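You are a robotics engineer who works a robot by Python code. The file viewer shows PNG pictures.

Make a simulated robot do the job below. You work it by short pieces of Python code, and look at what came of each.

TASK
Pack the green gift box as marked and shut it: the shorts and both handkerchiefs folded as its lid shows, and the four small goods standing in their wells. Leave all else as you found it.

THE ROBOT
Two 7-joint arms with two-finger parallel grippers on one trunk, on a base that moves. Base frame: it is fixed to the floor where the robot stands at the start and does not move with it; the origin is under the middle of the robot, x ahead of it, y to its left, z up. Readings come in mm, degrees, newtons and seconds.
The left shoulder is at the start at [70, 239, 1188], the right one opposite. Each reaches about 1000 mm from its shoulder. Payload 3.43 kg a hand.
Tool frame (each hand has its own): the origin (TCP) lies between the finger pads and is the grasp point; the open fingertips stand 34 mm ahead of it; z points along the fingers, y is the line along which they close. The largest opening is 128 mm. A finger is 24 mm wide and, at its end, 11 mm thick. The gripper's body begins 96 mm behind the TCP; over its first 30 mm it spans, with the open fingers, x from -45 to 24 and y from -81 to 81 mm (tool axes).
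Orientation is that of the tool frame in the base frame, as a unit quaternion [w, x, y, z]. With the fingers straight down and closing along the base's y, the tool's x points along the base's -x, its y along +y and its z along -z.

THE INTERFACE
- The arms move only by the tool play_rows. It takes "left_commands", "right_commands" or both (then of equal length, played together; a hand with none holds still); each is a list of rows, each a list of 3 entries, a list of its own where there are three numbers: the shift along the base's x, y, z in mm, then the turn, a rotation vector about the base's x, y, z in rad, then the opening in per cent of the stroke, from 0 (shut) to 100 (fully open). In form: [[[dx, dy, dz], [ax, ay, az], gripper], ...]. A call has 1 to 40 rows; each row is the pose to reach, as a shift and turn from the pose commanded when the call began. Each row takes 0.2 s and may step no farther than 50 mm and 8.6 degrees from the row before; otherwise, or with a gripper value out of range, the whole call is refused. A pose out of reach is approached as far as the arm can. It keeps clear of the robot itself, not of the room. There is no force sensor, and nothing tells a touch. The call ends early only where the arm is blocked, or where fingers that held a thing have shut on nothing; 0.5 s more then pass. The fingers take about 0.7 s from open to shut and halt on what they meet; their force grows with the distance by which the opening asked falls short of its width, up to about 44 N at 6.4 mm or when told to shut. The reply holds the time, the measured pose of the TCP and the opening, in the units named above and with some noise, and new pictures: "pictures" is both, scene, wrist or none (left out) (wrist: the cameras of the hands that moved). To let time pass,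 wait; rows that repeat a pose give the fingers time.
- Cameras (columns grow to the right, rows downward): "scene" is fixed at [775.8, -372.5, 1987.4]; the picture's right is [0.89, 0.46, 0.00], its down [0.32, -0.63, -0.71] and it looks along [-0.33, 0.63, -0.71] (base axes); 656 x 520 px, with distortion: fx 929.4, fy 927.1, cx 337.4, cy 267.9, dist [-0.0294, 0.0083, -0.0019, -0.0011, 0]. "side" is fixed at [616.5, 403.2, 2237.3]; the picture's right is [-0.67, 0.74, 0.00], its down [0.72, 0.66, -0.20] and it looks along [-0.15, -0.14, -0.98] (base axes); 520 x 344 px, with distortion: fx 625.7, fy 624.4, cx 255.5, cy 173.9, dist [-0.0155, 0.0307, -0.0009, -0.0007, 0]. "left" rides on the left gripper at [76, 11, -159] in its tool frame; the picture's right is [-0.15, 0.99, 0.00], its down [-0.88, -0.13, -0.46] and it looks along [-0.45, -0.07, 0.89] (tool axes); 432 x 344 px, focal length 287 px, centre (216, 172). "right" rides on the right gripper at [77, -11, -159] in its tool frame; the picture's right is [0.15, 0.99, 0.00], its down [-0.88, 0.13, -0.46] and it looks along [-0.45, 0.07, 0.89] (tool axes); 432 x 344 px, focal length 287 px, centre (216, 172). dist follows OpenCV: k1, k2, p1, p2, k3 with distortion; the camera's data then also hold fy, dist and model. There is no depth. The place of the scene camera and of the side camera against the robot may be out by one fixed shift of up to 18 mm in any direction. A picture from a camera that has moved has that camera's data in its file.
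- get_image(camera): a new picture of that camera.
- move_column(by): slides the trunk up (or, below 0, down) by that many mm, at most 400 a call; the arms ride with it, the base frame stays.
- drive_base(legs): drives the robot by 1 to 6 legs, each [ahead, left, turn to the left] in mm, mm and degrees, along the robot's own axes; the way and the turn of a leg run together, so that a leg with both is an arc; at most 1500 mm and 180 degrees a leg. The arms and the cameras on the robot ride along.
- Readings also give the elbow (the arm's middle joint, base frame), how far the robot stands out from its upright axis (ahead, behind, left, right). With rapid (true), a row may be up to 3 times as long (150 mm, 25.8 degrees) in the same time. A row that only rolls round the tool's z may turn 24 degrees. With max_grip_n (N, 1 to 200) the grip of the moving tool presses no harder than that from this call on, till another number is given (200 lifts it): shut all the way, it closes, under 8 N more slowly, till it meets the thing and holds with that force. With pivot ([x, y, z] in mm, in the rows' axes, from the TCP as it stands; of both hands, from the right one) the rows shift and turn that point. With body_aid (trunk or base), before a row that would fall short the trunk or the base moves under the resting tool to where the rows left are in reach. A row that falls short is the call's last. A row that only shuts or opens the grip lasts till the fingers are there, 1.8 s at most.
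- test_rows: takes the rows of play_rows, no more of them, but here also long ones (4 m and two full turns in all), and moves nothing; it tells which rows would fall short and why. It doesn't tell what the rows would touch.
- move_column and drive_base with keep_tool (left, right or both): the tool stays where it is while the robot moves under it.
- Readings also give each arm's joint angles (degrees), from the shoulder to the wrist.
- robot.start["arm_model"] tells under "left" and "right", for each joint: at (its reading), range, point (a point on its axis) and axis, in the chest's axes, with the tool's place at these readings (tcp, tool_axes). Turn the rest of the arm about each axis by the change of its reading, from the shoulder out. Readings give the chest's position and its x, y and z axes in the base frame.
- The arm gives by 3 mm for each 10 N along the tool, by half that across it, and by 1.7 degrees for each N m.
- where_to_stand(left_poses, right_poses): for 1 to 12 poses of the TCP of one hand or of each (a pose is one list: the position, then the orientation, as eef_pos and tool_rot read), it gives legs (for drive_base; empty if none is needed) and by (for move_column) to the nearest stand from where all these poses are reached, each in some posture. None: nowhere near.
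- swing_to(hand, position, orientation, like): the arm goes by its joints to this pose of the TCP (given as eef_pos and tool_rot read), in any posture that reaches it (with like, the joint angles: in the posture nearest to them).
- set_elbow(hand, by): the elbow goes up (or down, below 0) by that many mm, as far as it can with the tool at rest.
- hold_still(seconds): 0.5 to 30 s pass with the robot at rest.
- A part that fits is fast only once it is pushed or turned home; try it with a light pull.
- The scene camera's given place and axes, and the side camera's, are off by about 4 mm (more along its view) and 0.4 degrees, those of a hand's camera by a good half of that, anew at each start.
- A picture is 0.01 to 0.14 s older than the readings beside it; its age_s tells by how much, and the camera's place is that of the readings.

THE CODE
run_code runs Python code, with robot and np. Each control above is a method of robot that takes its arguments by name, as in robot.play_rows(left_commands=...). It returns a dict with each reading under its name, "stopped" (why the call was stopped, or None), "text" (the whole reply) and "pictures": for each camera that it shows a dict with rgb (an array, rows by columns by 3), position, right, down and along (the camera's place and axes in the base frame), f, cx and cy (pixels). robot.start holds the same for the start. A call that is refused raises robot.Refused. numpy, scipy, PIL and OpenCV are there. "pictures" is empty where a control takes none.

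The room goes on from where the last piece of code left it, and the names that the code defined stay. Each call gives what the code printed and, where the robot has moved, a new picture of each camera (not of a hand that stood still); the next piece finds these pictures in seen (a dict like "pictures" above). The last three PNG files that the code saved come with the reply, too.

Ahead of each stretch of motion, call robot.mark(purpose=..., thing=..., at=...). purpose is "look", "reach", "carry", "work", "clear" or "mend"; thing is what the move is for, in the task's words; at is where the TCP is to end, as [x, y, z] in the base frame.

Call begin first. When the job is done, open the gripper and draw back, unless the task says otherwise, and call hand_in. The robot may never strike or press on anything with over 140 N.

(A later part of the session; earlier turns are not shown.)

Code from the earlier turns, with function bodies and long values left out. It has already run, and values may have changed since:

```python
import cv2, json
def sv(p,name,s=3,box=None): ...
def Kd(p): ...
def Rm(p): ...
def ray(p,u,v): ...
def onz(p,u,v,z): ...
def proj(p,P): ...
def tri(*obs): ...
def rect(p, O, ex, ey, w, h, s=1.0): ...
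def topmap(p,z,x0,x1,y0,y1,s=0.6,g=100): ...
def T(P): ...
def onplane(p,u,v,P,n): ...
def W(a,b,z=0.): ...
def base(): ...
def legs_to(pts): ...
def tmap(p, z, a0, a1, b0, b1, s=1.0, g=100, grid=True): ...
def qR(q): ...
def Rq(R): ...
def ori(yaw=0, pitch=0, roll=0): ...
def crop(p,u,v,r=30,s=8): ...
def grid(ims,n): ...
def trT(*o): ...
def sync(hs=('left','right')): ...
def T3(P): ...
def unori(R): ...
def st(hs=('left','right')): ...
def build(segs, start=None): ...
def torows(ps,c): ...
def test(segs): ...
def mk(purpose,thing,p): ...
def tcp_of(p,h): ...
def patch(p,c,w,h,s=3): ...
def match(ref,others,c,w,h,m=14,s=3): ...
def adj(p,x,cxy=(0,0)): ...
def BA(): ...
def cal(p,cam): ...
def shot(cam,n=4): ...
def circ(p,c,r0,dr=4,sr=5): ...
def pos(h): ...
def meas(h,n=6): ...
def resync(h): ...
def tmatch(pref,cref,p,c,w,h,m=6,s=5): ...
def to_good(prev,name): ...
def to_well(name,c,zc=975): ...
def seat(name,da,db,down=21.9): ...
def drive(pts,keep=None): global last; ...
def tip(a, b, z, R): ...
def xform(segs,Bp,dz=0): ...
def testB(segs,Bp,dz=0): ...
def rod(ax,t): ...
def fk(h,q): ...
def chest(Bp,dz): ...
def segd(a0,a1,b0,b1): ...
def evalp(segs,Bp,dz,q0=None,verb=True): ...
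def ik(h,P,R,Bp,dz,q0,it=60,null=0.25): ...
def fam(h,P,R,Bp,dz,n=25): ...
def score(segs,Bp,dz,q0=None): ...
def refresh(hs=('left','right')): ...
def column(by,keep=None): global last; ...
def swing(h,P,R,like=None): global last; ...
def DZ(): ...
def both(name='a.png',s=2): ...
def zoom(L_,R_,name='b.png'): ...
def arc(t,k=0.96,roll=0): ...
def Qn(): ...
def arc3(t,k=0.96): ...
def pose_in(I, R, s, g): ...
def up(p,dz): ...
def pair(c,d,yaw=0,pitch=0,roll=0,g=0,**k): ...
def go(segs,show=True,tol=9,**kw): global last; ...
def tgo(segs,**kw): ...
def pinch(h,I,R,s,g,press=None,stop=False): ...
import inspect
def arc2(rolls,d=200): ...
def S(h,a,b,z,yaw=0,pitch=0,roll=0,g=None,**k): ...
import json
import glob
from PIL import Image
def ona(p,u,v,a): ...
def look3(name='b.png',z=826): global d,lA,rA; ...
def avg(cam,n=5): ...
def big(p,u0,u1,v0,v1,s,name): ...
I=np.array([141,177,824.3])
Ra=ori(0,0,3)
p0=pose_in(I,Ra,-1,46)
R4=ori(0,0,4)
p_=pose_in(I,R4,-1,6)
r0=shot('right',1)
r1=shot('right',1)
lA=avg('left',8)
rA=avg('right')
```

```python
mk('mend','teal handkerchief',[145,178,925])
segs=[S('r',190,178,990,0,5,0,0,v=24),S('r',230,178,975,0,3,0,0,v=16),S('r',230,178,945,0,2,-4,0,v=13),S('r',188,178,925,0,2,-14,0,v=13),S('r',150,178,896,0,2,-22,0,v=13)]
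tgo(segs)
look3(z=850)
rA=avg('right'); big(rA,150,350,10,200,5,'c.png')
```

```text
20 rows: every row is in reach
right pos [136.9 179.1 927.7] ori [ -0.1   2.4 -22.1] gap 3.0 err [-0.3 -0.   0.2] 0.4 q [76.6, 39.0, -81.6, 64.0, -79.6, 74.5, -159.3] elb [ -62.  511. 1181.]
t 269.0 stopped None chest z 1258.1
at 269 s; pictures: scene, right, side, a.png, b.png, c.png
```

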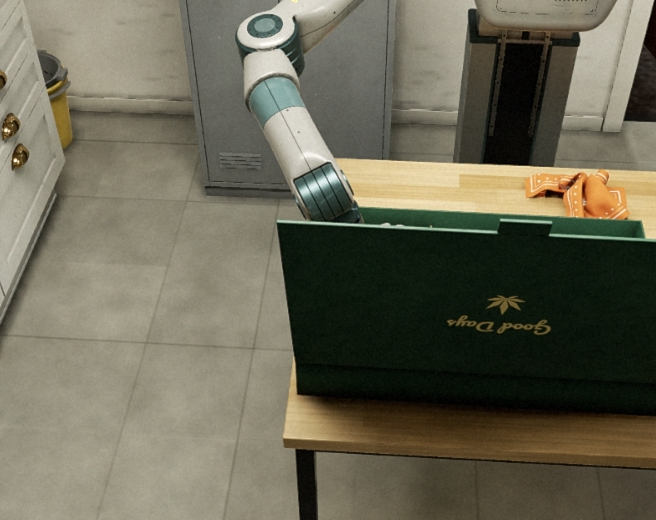

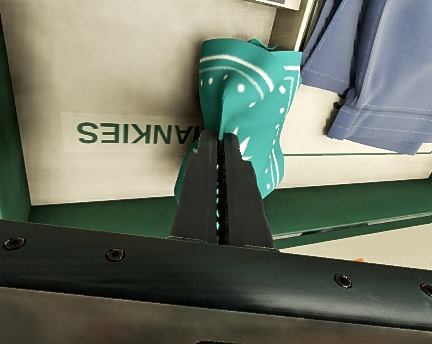

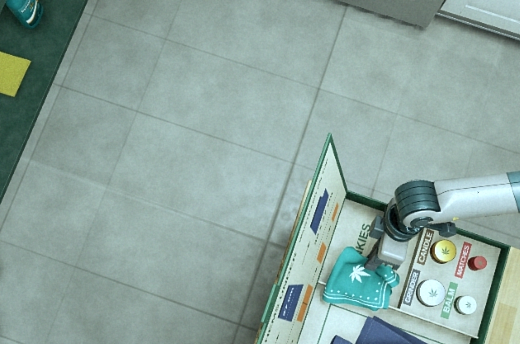

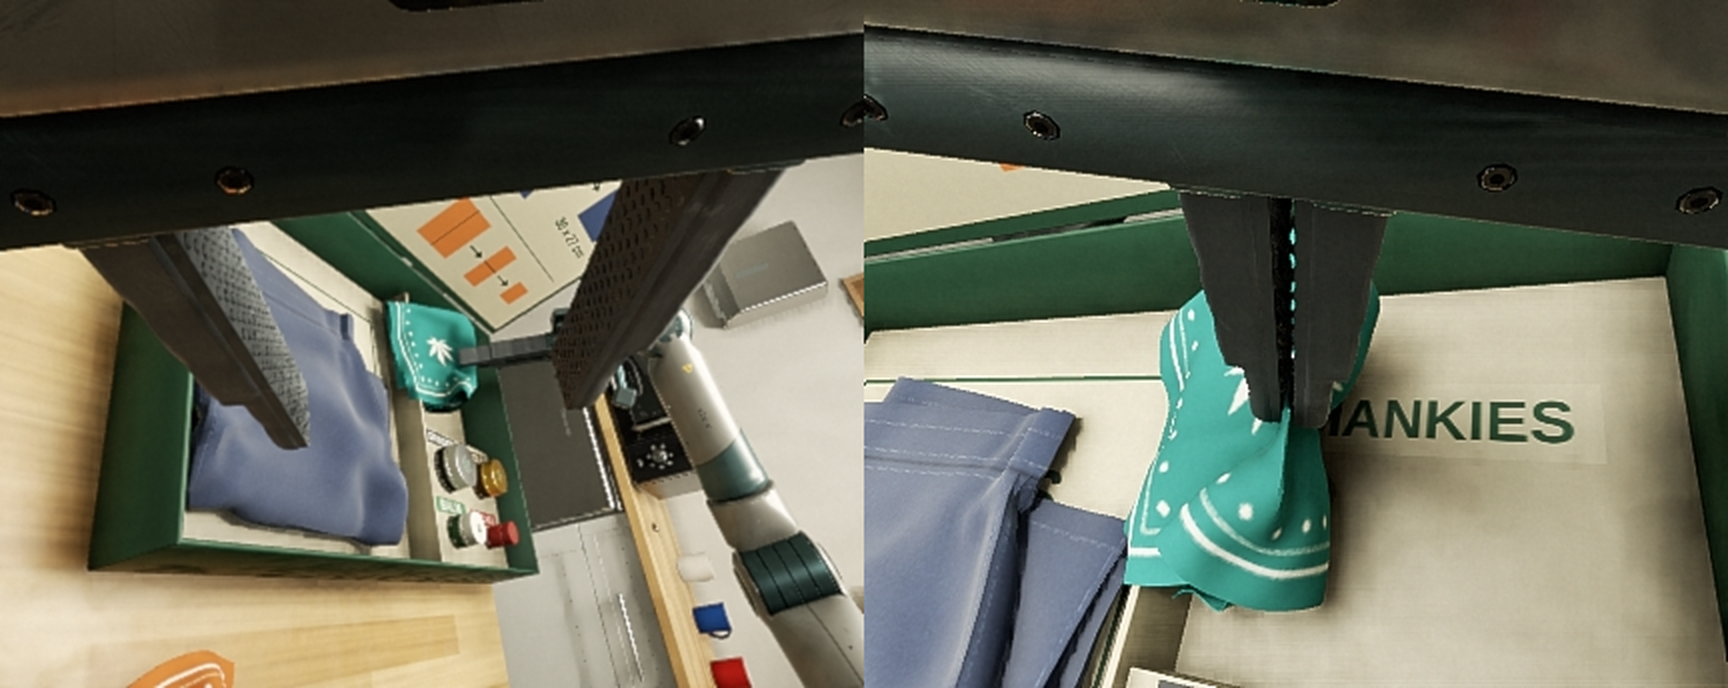

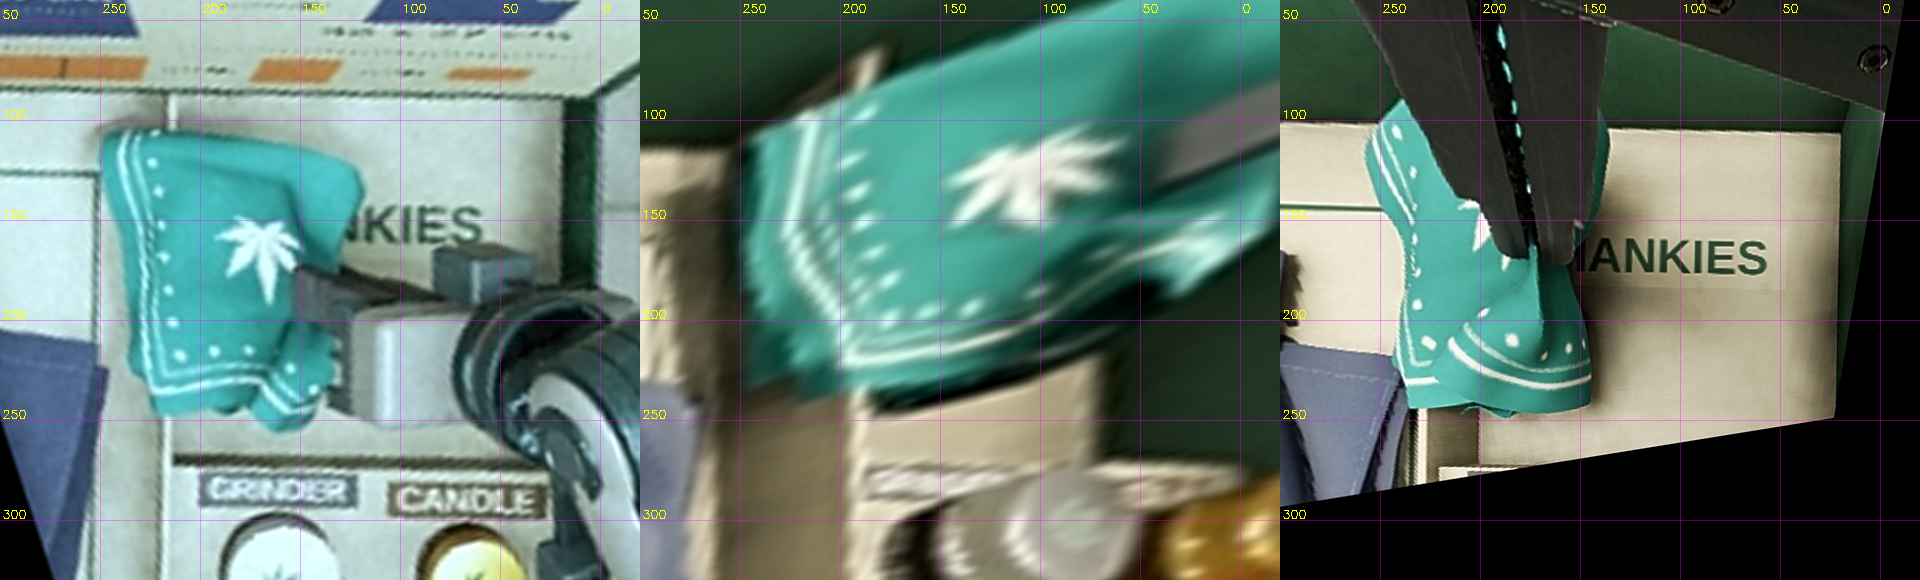

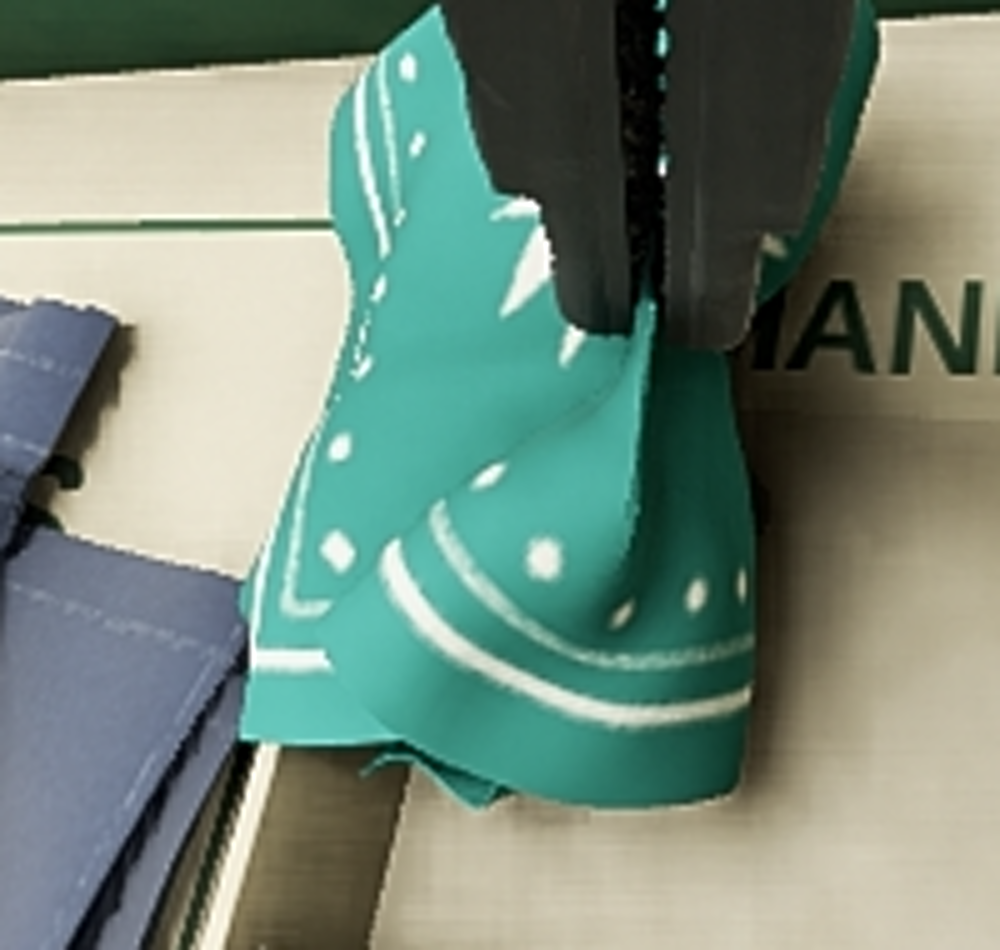

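```python
mk('mend','teal handkerchief',[66,178,870])
segs=[S('r',120,178,870,0,4,-22,0,v=13),S('r',95,178,851,0,4,-18,0,v=11),S('r',74,178,838,0,4,-13,0,v=9)]
tgo(segs)
look3(z=835)
rA=avg('right'); big(rA,170,400,10,240,4.3,'c.png')
```

```text
10 rows: every row is in reach
right pos [ 66.  179.7 871. ] ori [  0.2   4.3 -13.2] gap 3.0 err [-0.3 -0.6 -0. ] 0.4 q [74.2, 40.7, -84.7, 61.0, -86.6, 71.3, -163.2] elb [ -72.  522. 1167.]
t 271.5 stopped None chest z 1258.1
at 271 s; pictures: scene, right, side, a.png, b.png, c.png
```

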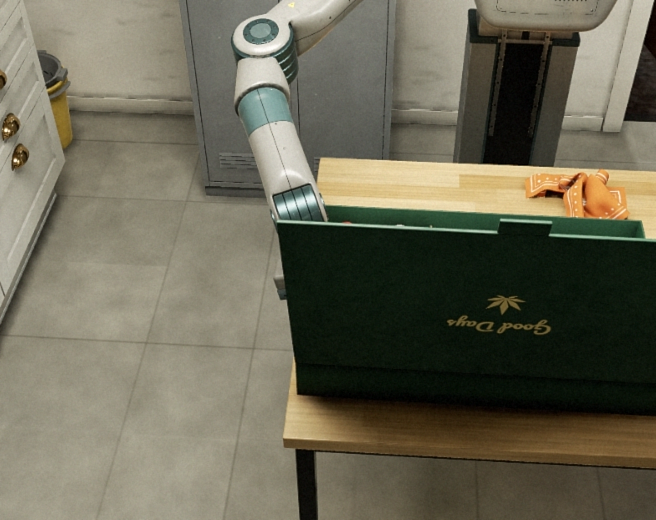

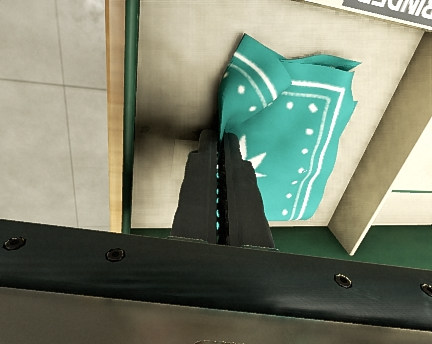

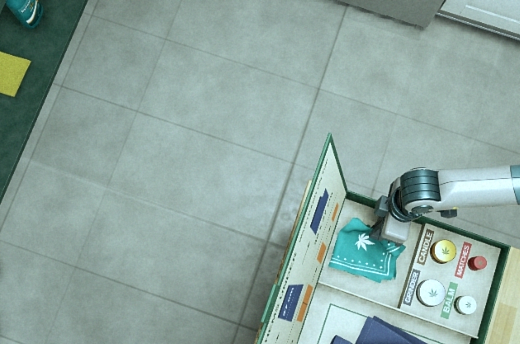

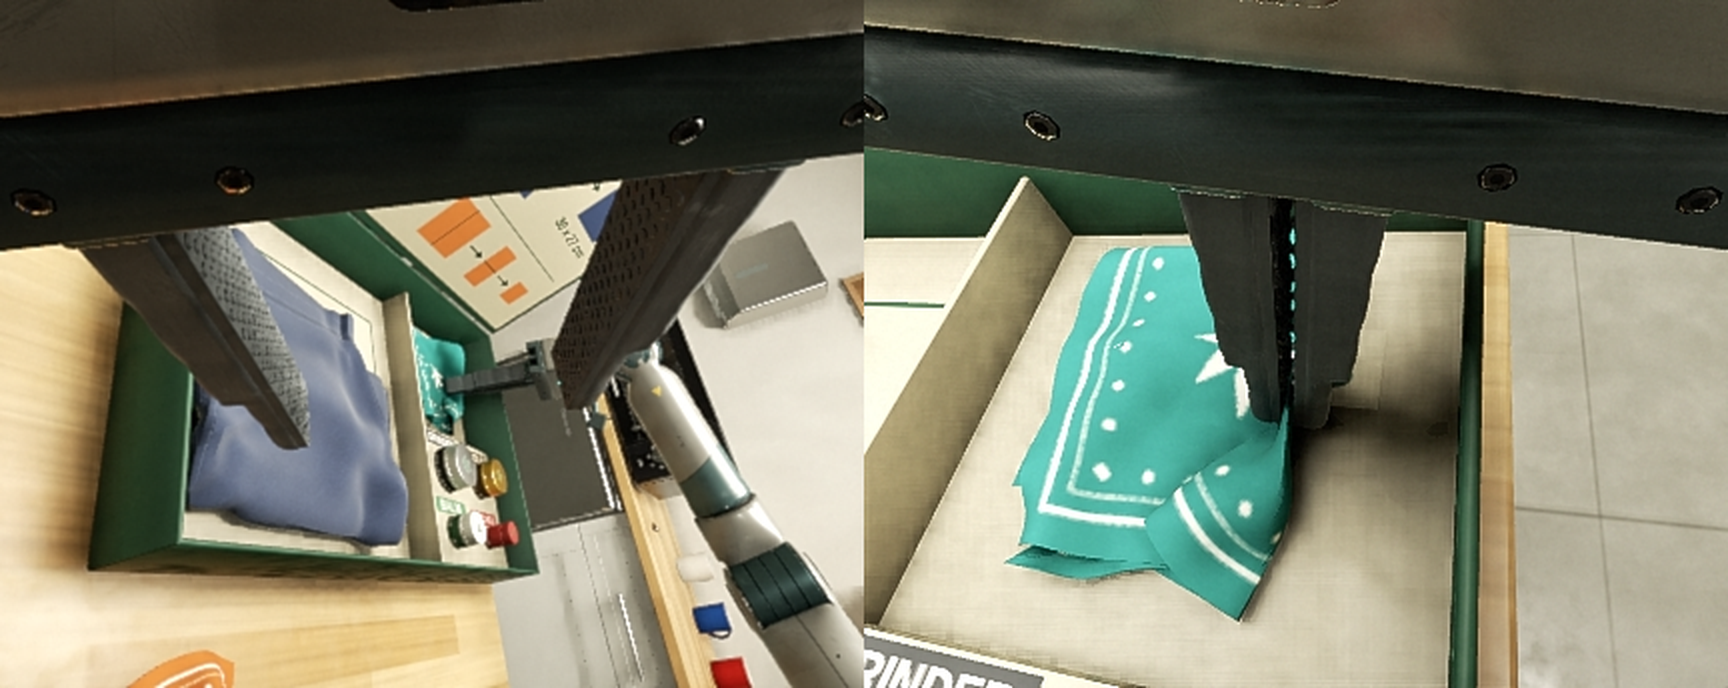

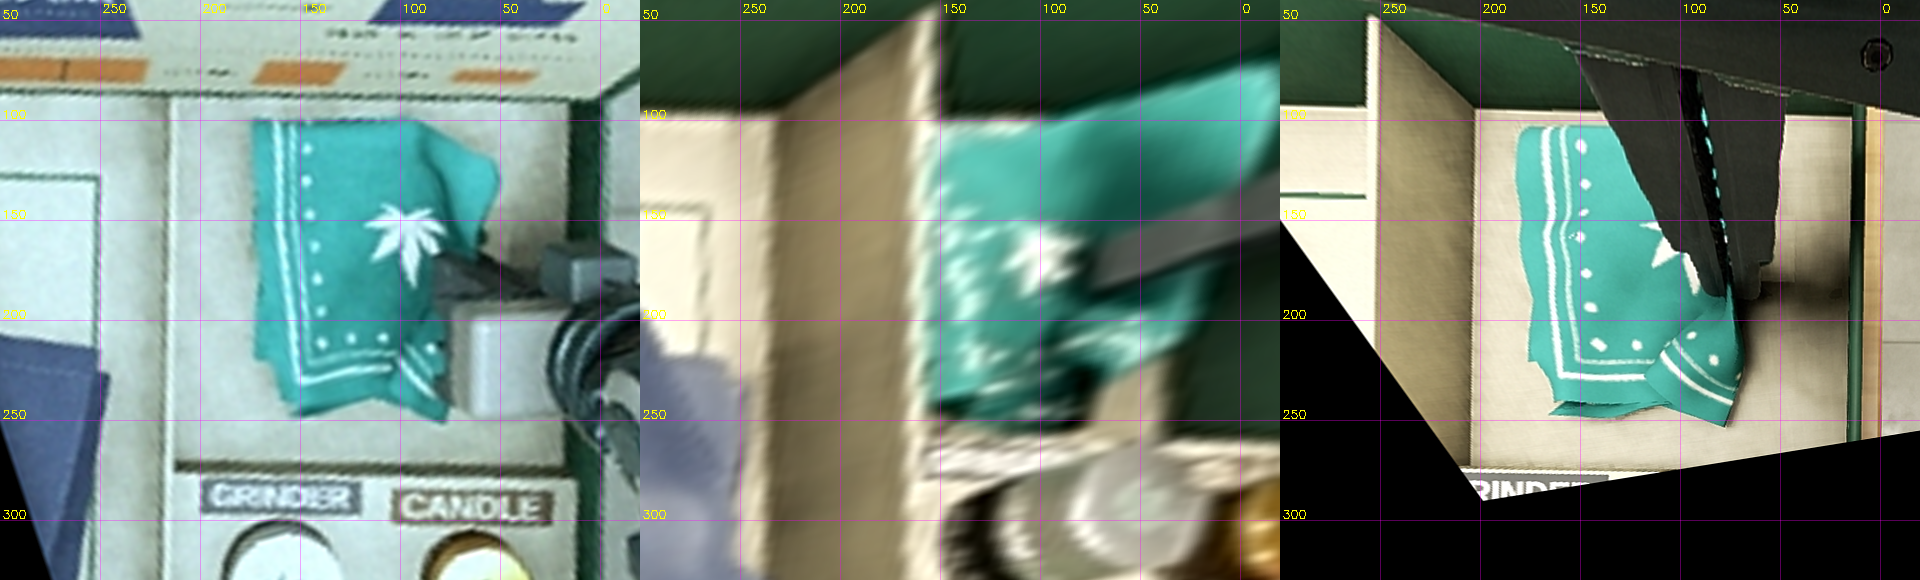

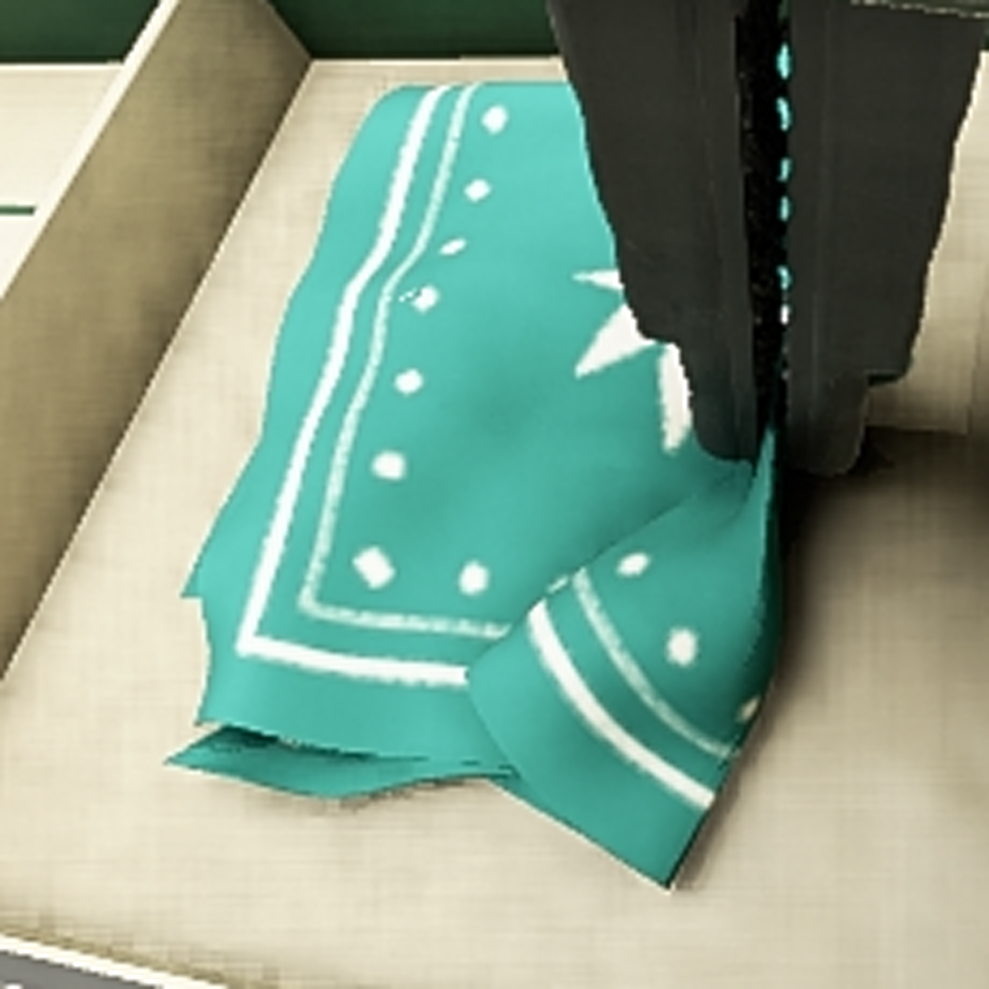

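```python
mk('clear','teal handkerchief',[95,190,950])
Rr=ori(0,4,-3)
pr=pose_in([76,178,836],Rr,+1,20)
go([dict(r=pr,n=3)])
r0=shot('right',1)
go([dict(r=up(pr,30),v=12),S('r',95,200,915,0,8,0,50,v=22)])
look3(z=835)
rA=avg('right'); big(rA,130,350,20,220,4.6,'c.png')
```

```text
right pos [ 64.5 179.4 869.3] ori [ 0.2  4.1 -3.1] gap 20.0 err [ 0.2 -0.9 -0. ] 0.3 q [76.8, 39.0, -89.5, 64.2, -94.9, 73.1, -155.0] elb [ -62.  512. 1178.]
t 272.5 stopped None chest z 1258.1
right pos [ 94.7 204.  948.6] ori [0.2 7.9 0.2] gap 50.6 err [-0.3 -0.7 -0.1] 0.3 q [84.0, 43.2, -91.4, 81.5, -98.8, 77.7, -140.9] elb [ -87.  523. 1223.]
t 274.2 stopped None chest z 1258.4
at 274 s; pictures: scene, right, side, a.png, b.png, c.png
```

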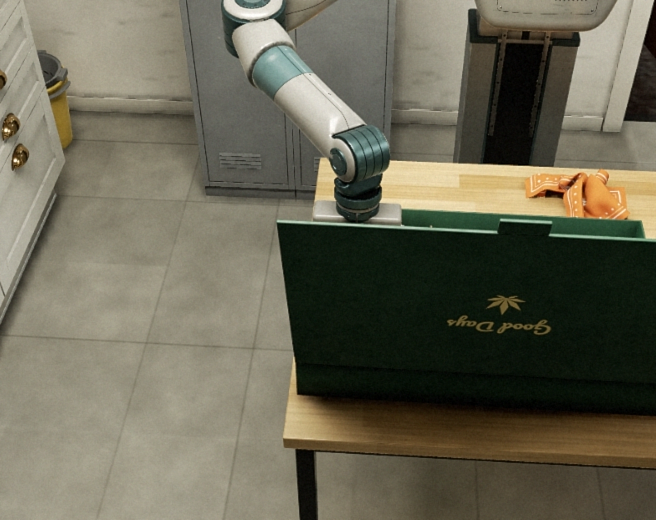

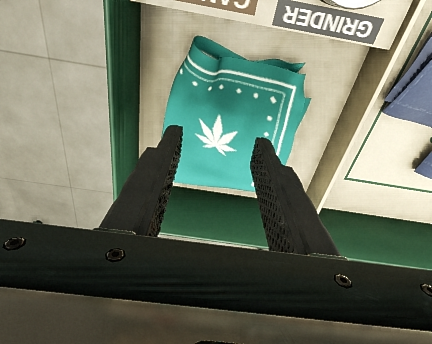

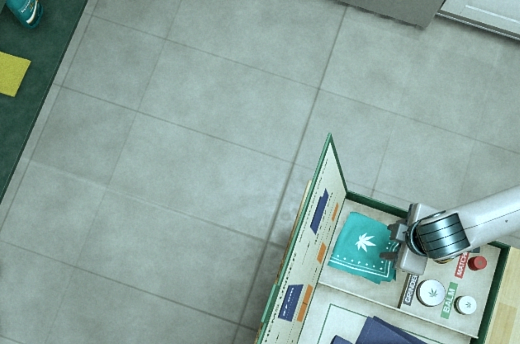

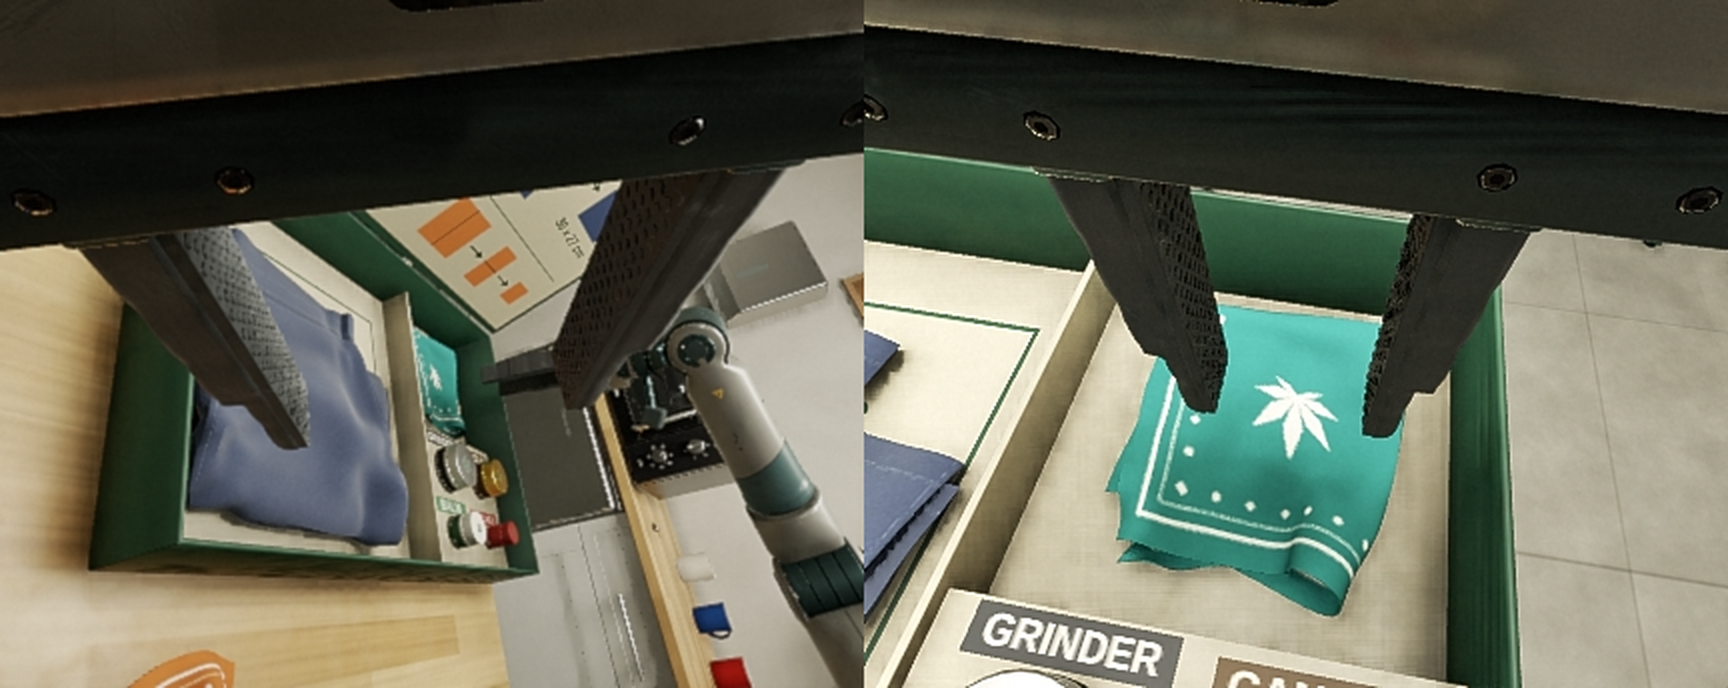

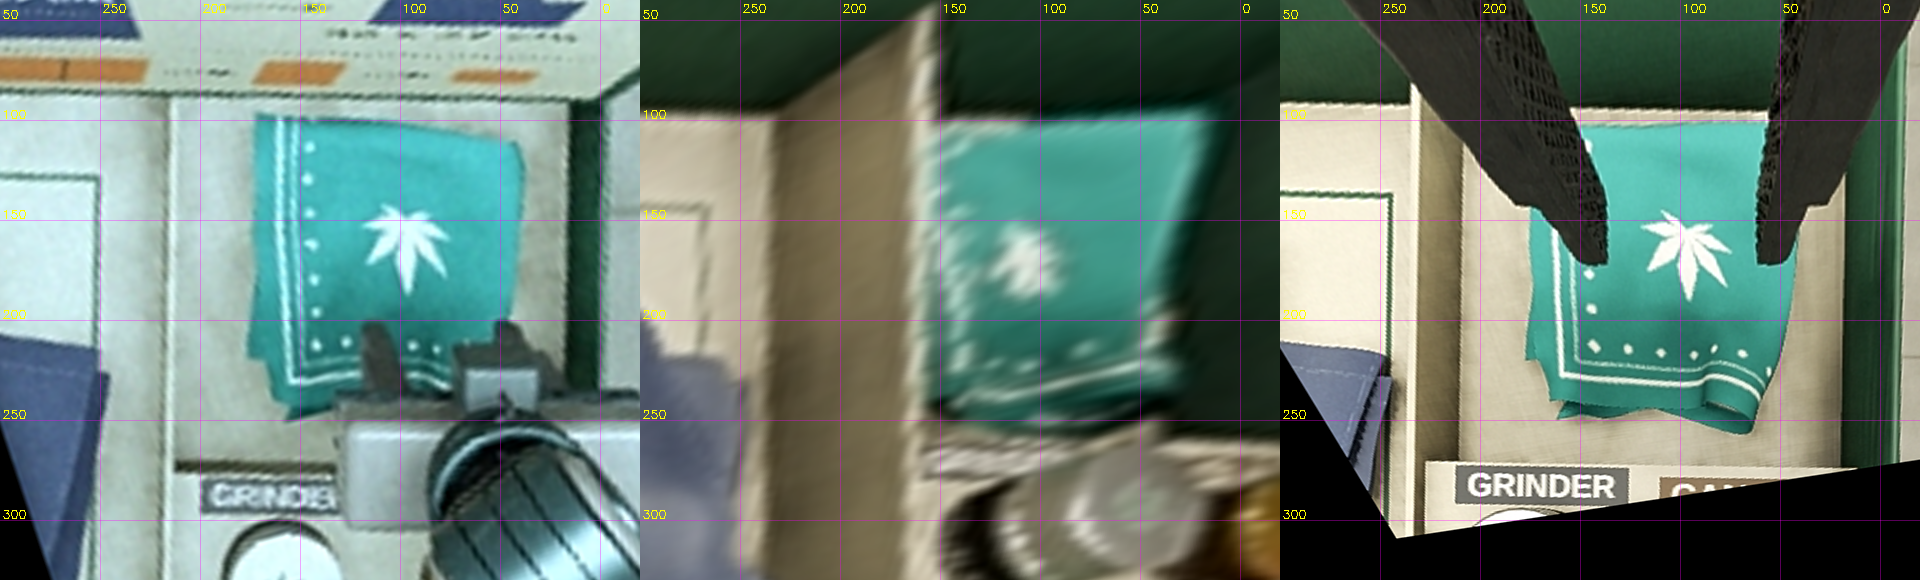

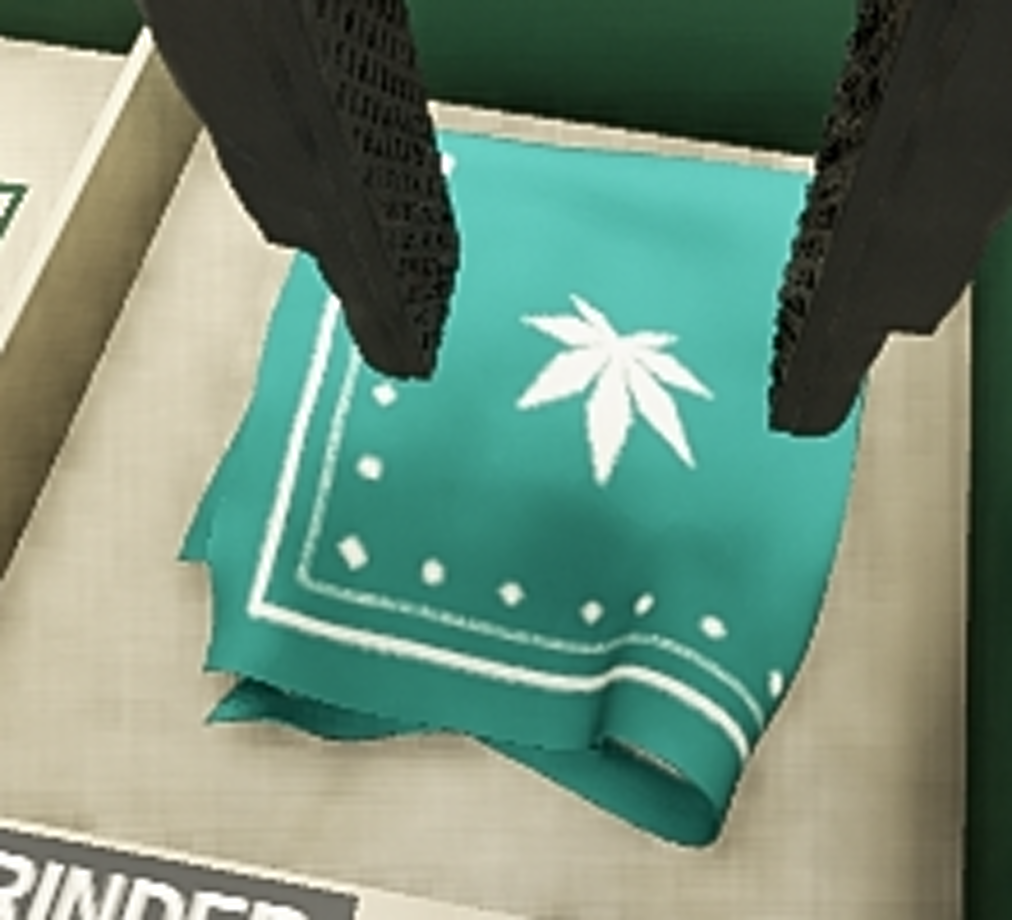

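```python
s=avg('scene',5)
c=s['rgb'][160:235,510:645]; Image.fromarray(cv2.resize(c[::-1,::-1].copy(),None,fx=9,fy=9,interpolation=cv2.INTER_CUBIC)).save('a.png')
best=[]
for f in glob.glob('pics/*_left.png')+glob.glob('pics/*_right.png'):
    j=json.load(open(f.replace('.png','.json')))
    C=np.array(j['position']); ok=0
    for P in [W(602,630,825),W(474,505,825),W(408,588,835),W(484,641,825)]:
        v=np.array(P)-C; zz=v@np.array(j['along'])
        if zz<=0: continue
        u=216+287*(v@np.array(j['right']))/zz; w=172+287*(v@np.array(j['down']))/zz
        ok+= (0<u<432 and 0<w<215)
    if ok==4: best.append((round(np.linalg.norm(np.array(W(500,580,825))-C)),T3(C).round().tolist(),f))
best.sort(); 
seenp=[]; sel=[]
for b in best:
    if all(np.linalg.norm(np.array(b[1])-q)>40 for q in seenp): seenp.append(np.array(b[1])); sel.append(b)
print(sel[:8])
```

```text
[(447, [370.0, 622.0, 1250.0], 'pics/163_right.png'), (592, [144.0, 657.0, 1291.0], 'pics/393_right.png'), (605, [568.0, 680.0, 1418.0], 'pics/043_right.png'), (629, [95.0, 646.0, 1302.0], 'pics/387_right.png'), (709, [177.0, 797.0, 1418.0], 'pics/023_right.png'), (726, [515.0, 886.0, 1483.0], 'pics/023_left.png'), (766, [1104.0, 644.0, 1292.0], 'pics/400_left.png'), (795, [904.0, 768.0, 1483.0], 'pics/109_left.png')]
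at 274 s; pictures: a.png
```

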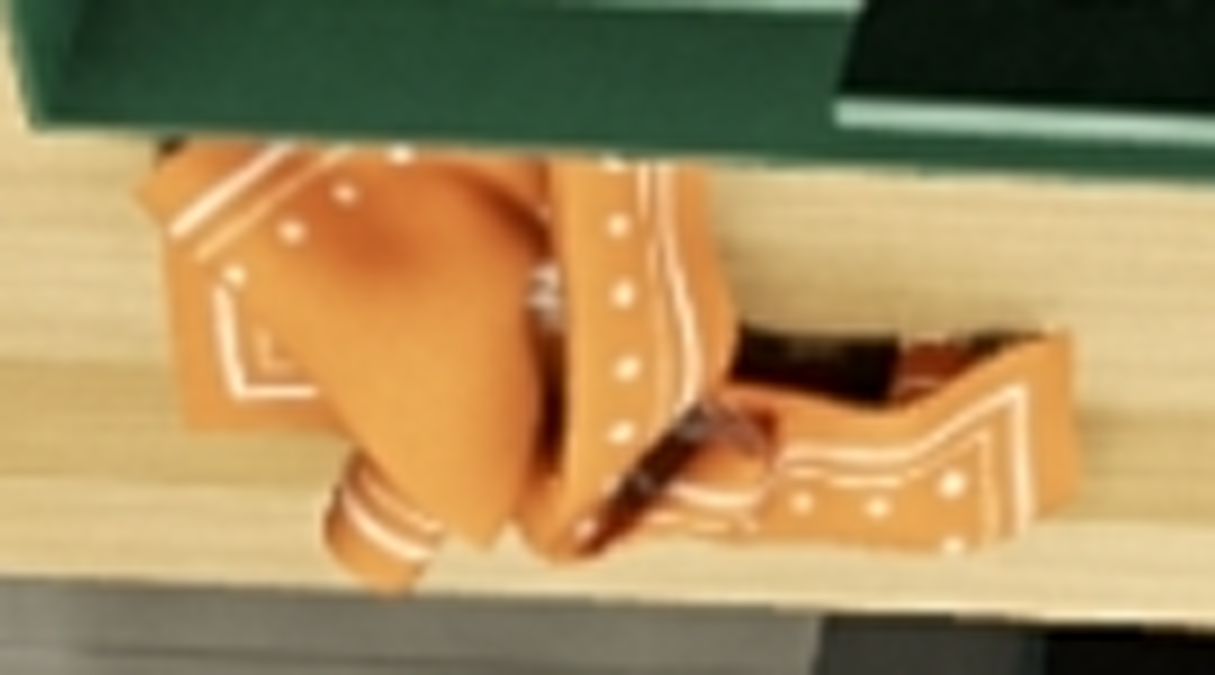

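```python
mk('reach','orange handkerchief',[420,570,1020])
segs=[S('r',130,260,975,0,8,0,60,v=35),{**S('r',292,462,985,0,0,-18,70),**S('l',530,462,985,0,0,22,70),'v':42}]
tgo(segs)
drive([(540,1035,-90)])
st()
lA,rA=avg('left',3),avg('right',3)
sv(np.hstack([p['rgb'][::-1,::-1] for p in (lA,rA)]),'a.png',2)
sv(np.hstack([tmap(p,830,370,650,460,700,3.2,50) for p in (lA,rA)]),'b.png',1)
```

```text
9 rows: every row is in reach
left pos [ 541.7  462.5 1016.9] ori [-0.2 -0.2 22. ] gap 69.9 err [-1.1  0.5  0.4] 0.3 q [75.5, 47.2, -75.6, 130.2, -91.9, 77.4, -98.8] elb [ 955.  548. 1188.]
right pos [ 281.7  461.5 1016.3] ori [ -0.1   0.2 -18. ] gap 69.5 err [ 0.2 -0.5 -1. ] 0.2 q [84.2, 48.8, -85.6, 130.3, -90.5, 74.7, -99.1] elb [-118.  551. 1230.]
t 277.2 stopped None chest z 1258.0
base [ 538.  1036.5  -90. ] None
left pos [ 659.1  573.7 1016.7] ori [-0.  -0.2 21.9] gap 69.9 err [-0.   0.5 -0.1] 0.1 q [75.5, 47.2, -75.6, 130.2, -91.9, 77.4, -98.8] elb [1072.  660. 1187.]
right pos [ 399.   572.1 1015.9] ori [ -0.    0.2 -18. ] gap 69.5 err [ 0.2 -0.2 -0.2] 0.0 q [84.2, 48.8, -85.6, 130.3, -90.5, 74.7, -99.1] elb [-1.00e+00  6.61e+02  1.23e+03]
t 279.4 stopped None chest z 1258.0
at 279 s; pictures: scene, right, left, side, a.png, b.png
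```

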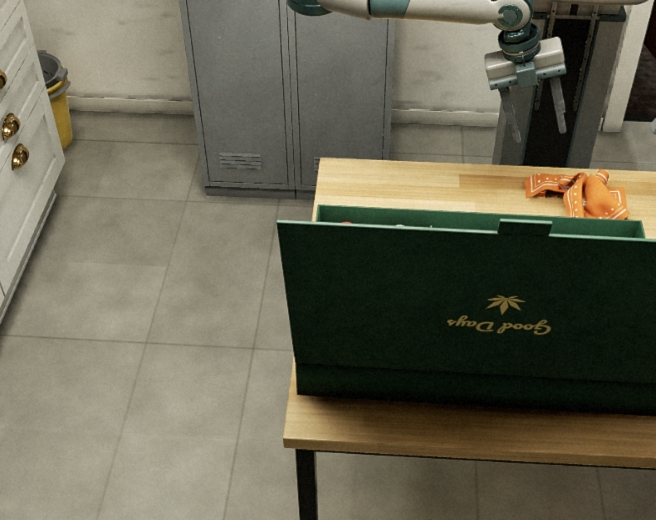

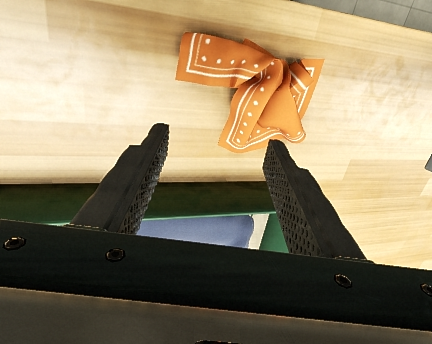

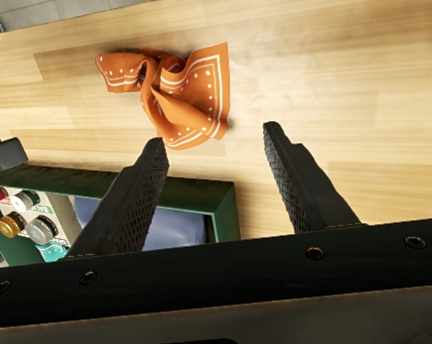

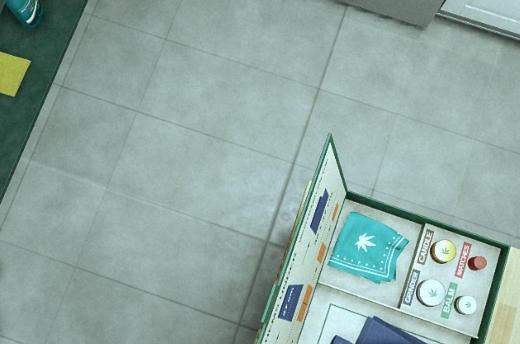

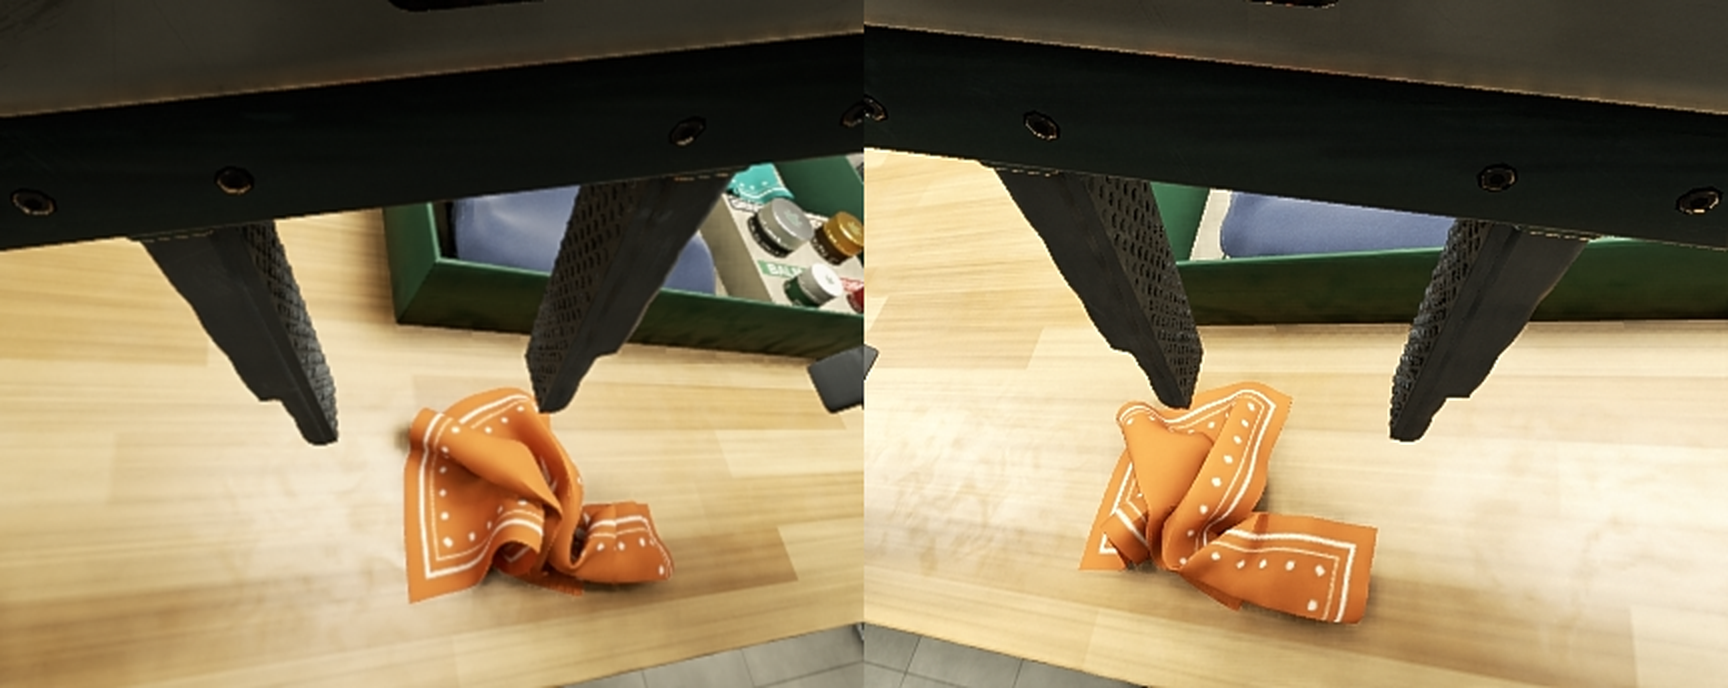

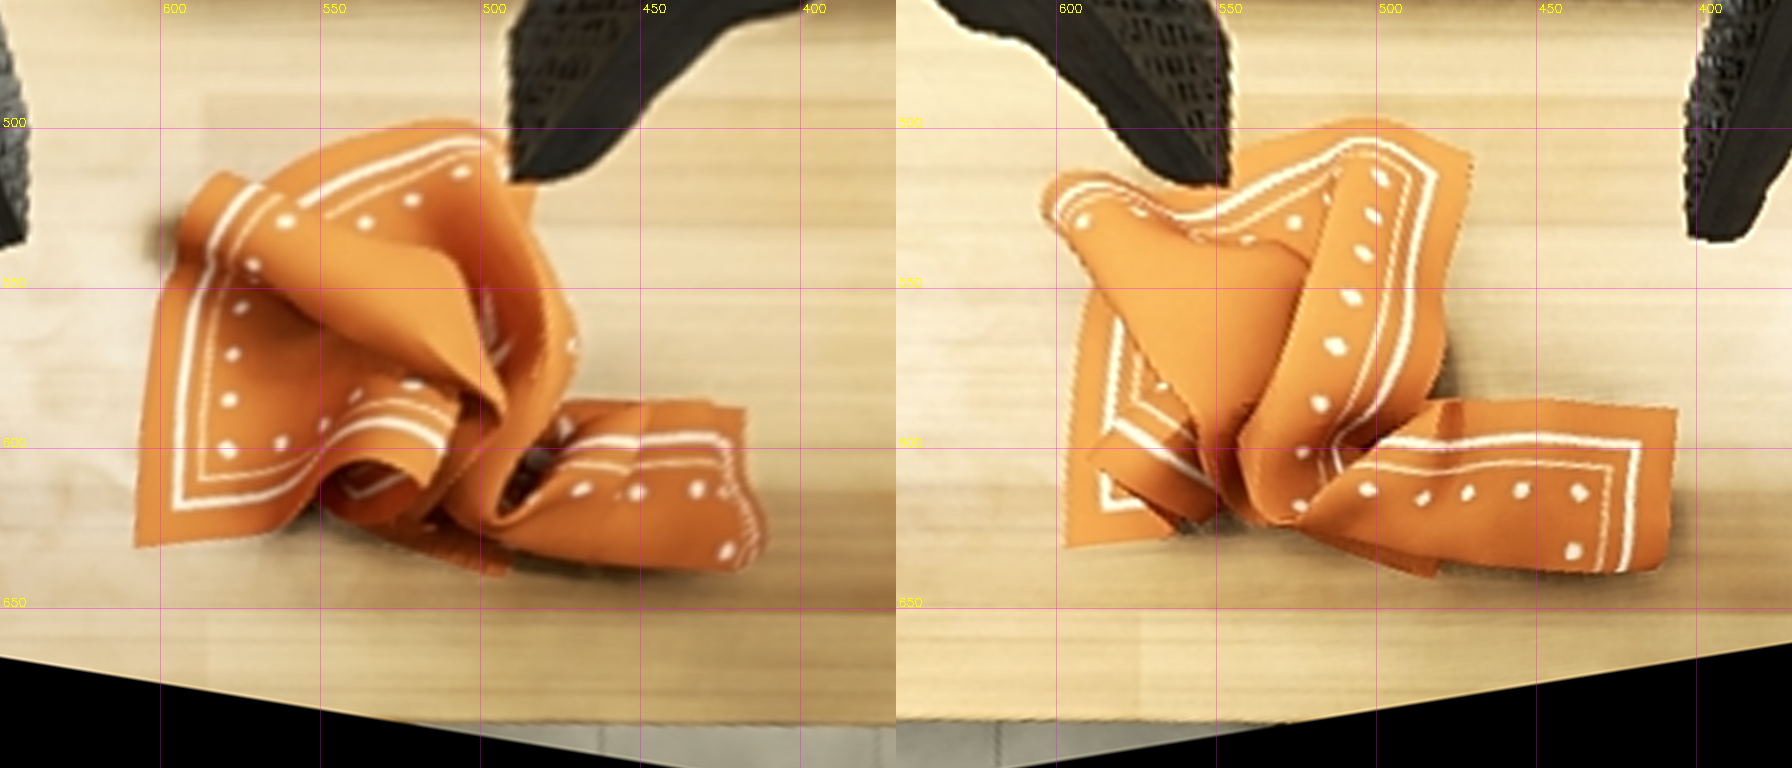

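```python
big(lA,85,240,30,160,7,'a.png'); big(rA,165,335,20,165,6.5,'b.png')
def px(p,a,b,z):
    u=proj(p,W(a,b,z)); return (p,u[0],u[1])
# matches read off the two maps drawn at z=830
for nm,(al,bl),(ar,br) in [('C1',(608,631),(597,631)),('C1 stripe',(595,619),(585,619)),('ridge dot',(506,514),(498,515)),('dot2',(521,522),(514,521)),('dot3',(535,529),(526,529)),('C2',(417,587),(406,588)),('C2dot',(432,613),(437,613))]:
    print(nm,trT(px(lA,al,bl,830),px(rA,ar,br,830)))
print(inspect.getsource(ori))
```

```text
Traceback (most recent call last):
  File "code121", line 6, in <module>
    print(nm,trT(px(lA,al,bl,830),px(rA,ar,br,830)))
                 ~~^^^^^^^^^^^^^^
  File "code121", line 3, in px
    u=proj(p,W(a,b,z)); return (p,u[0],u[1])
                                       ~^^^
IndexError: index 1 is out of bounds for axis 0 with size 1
at 279 s; pictures: a.png, b.png
```

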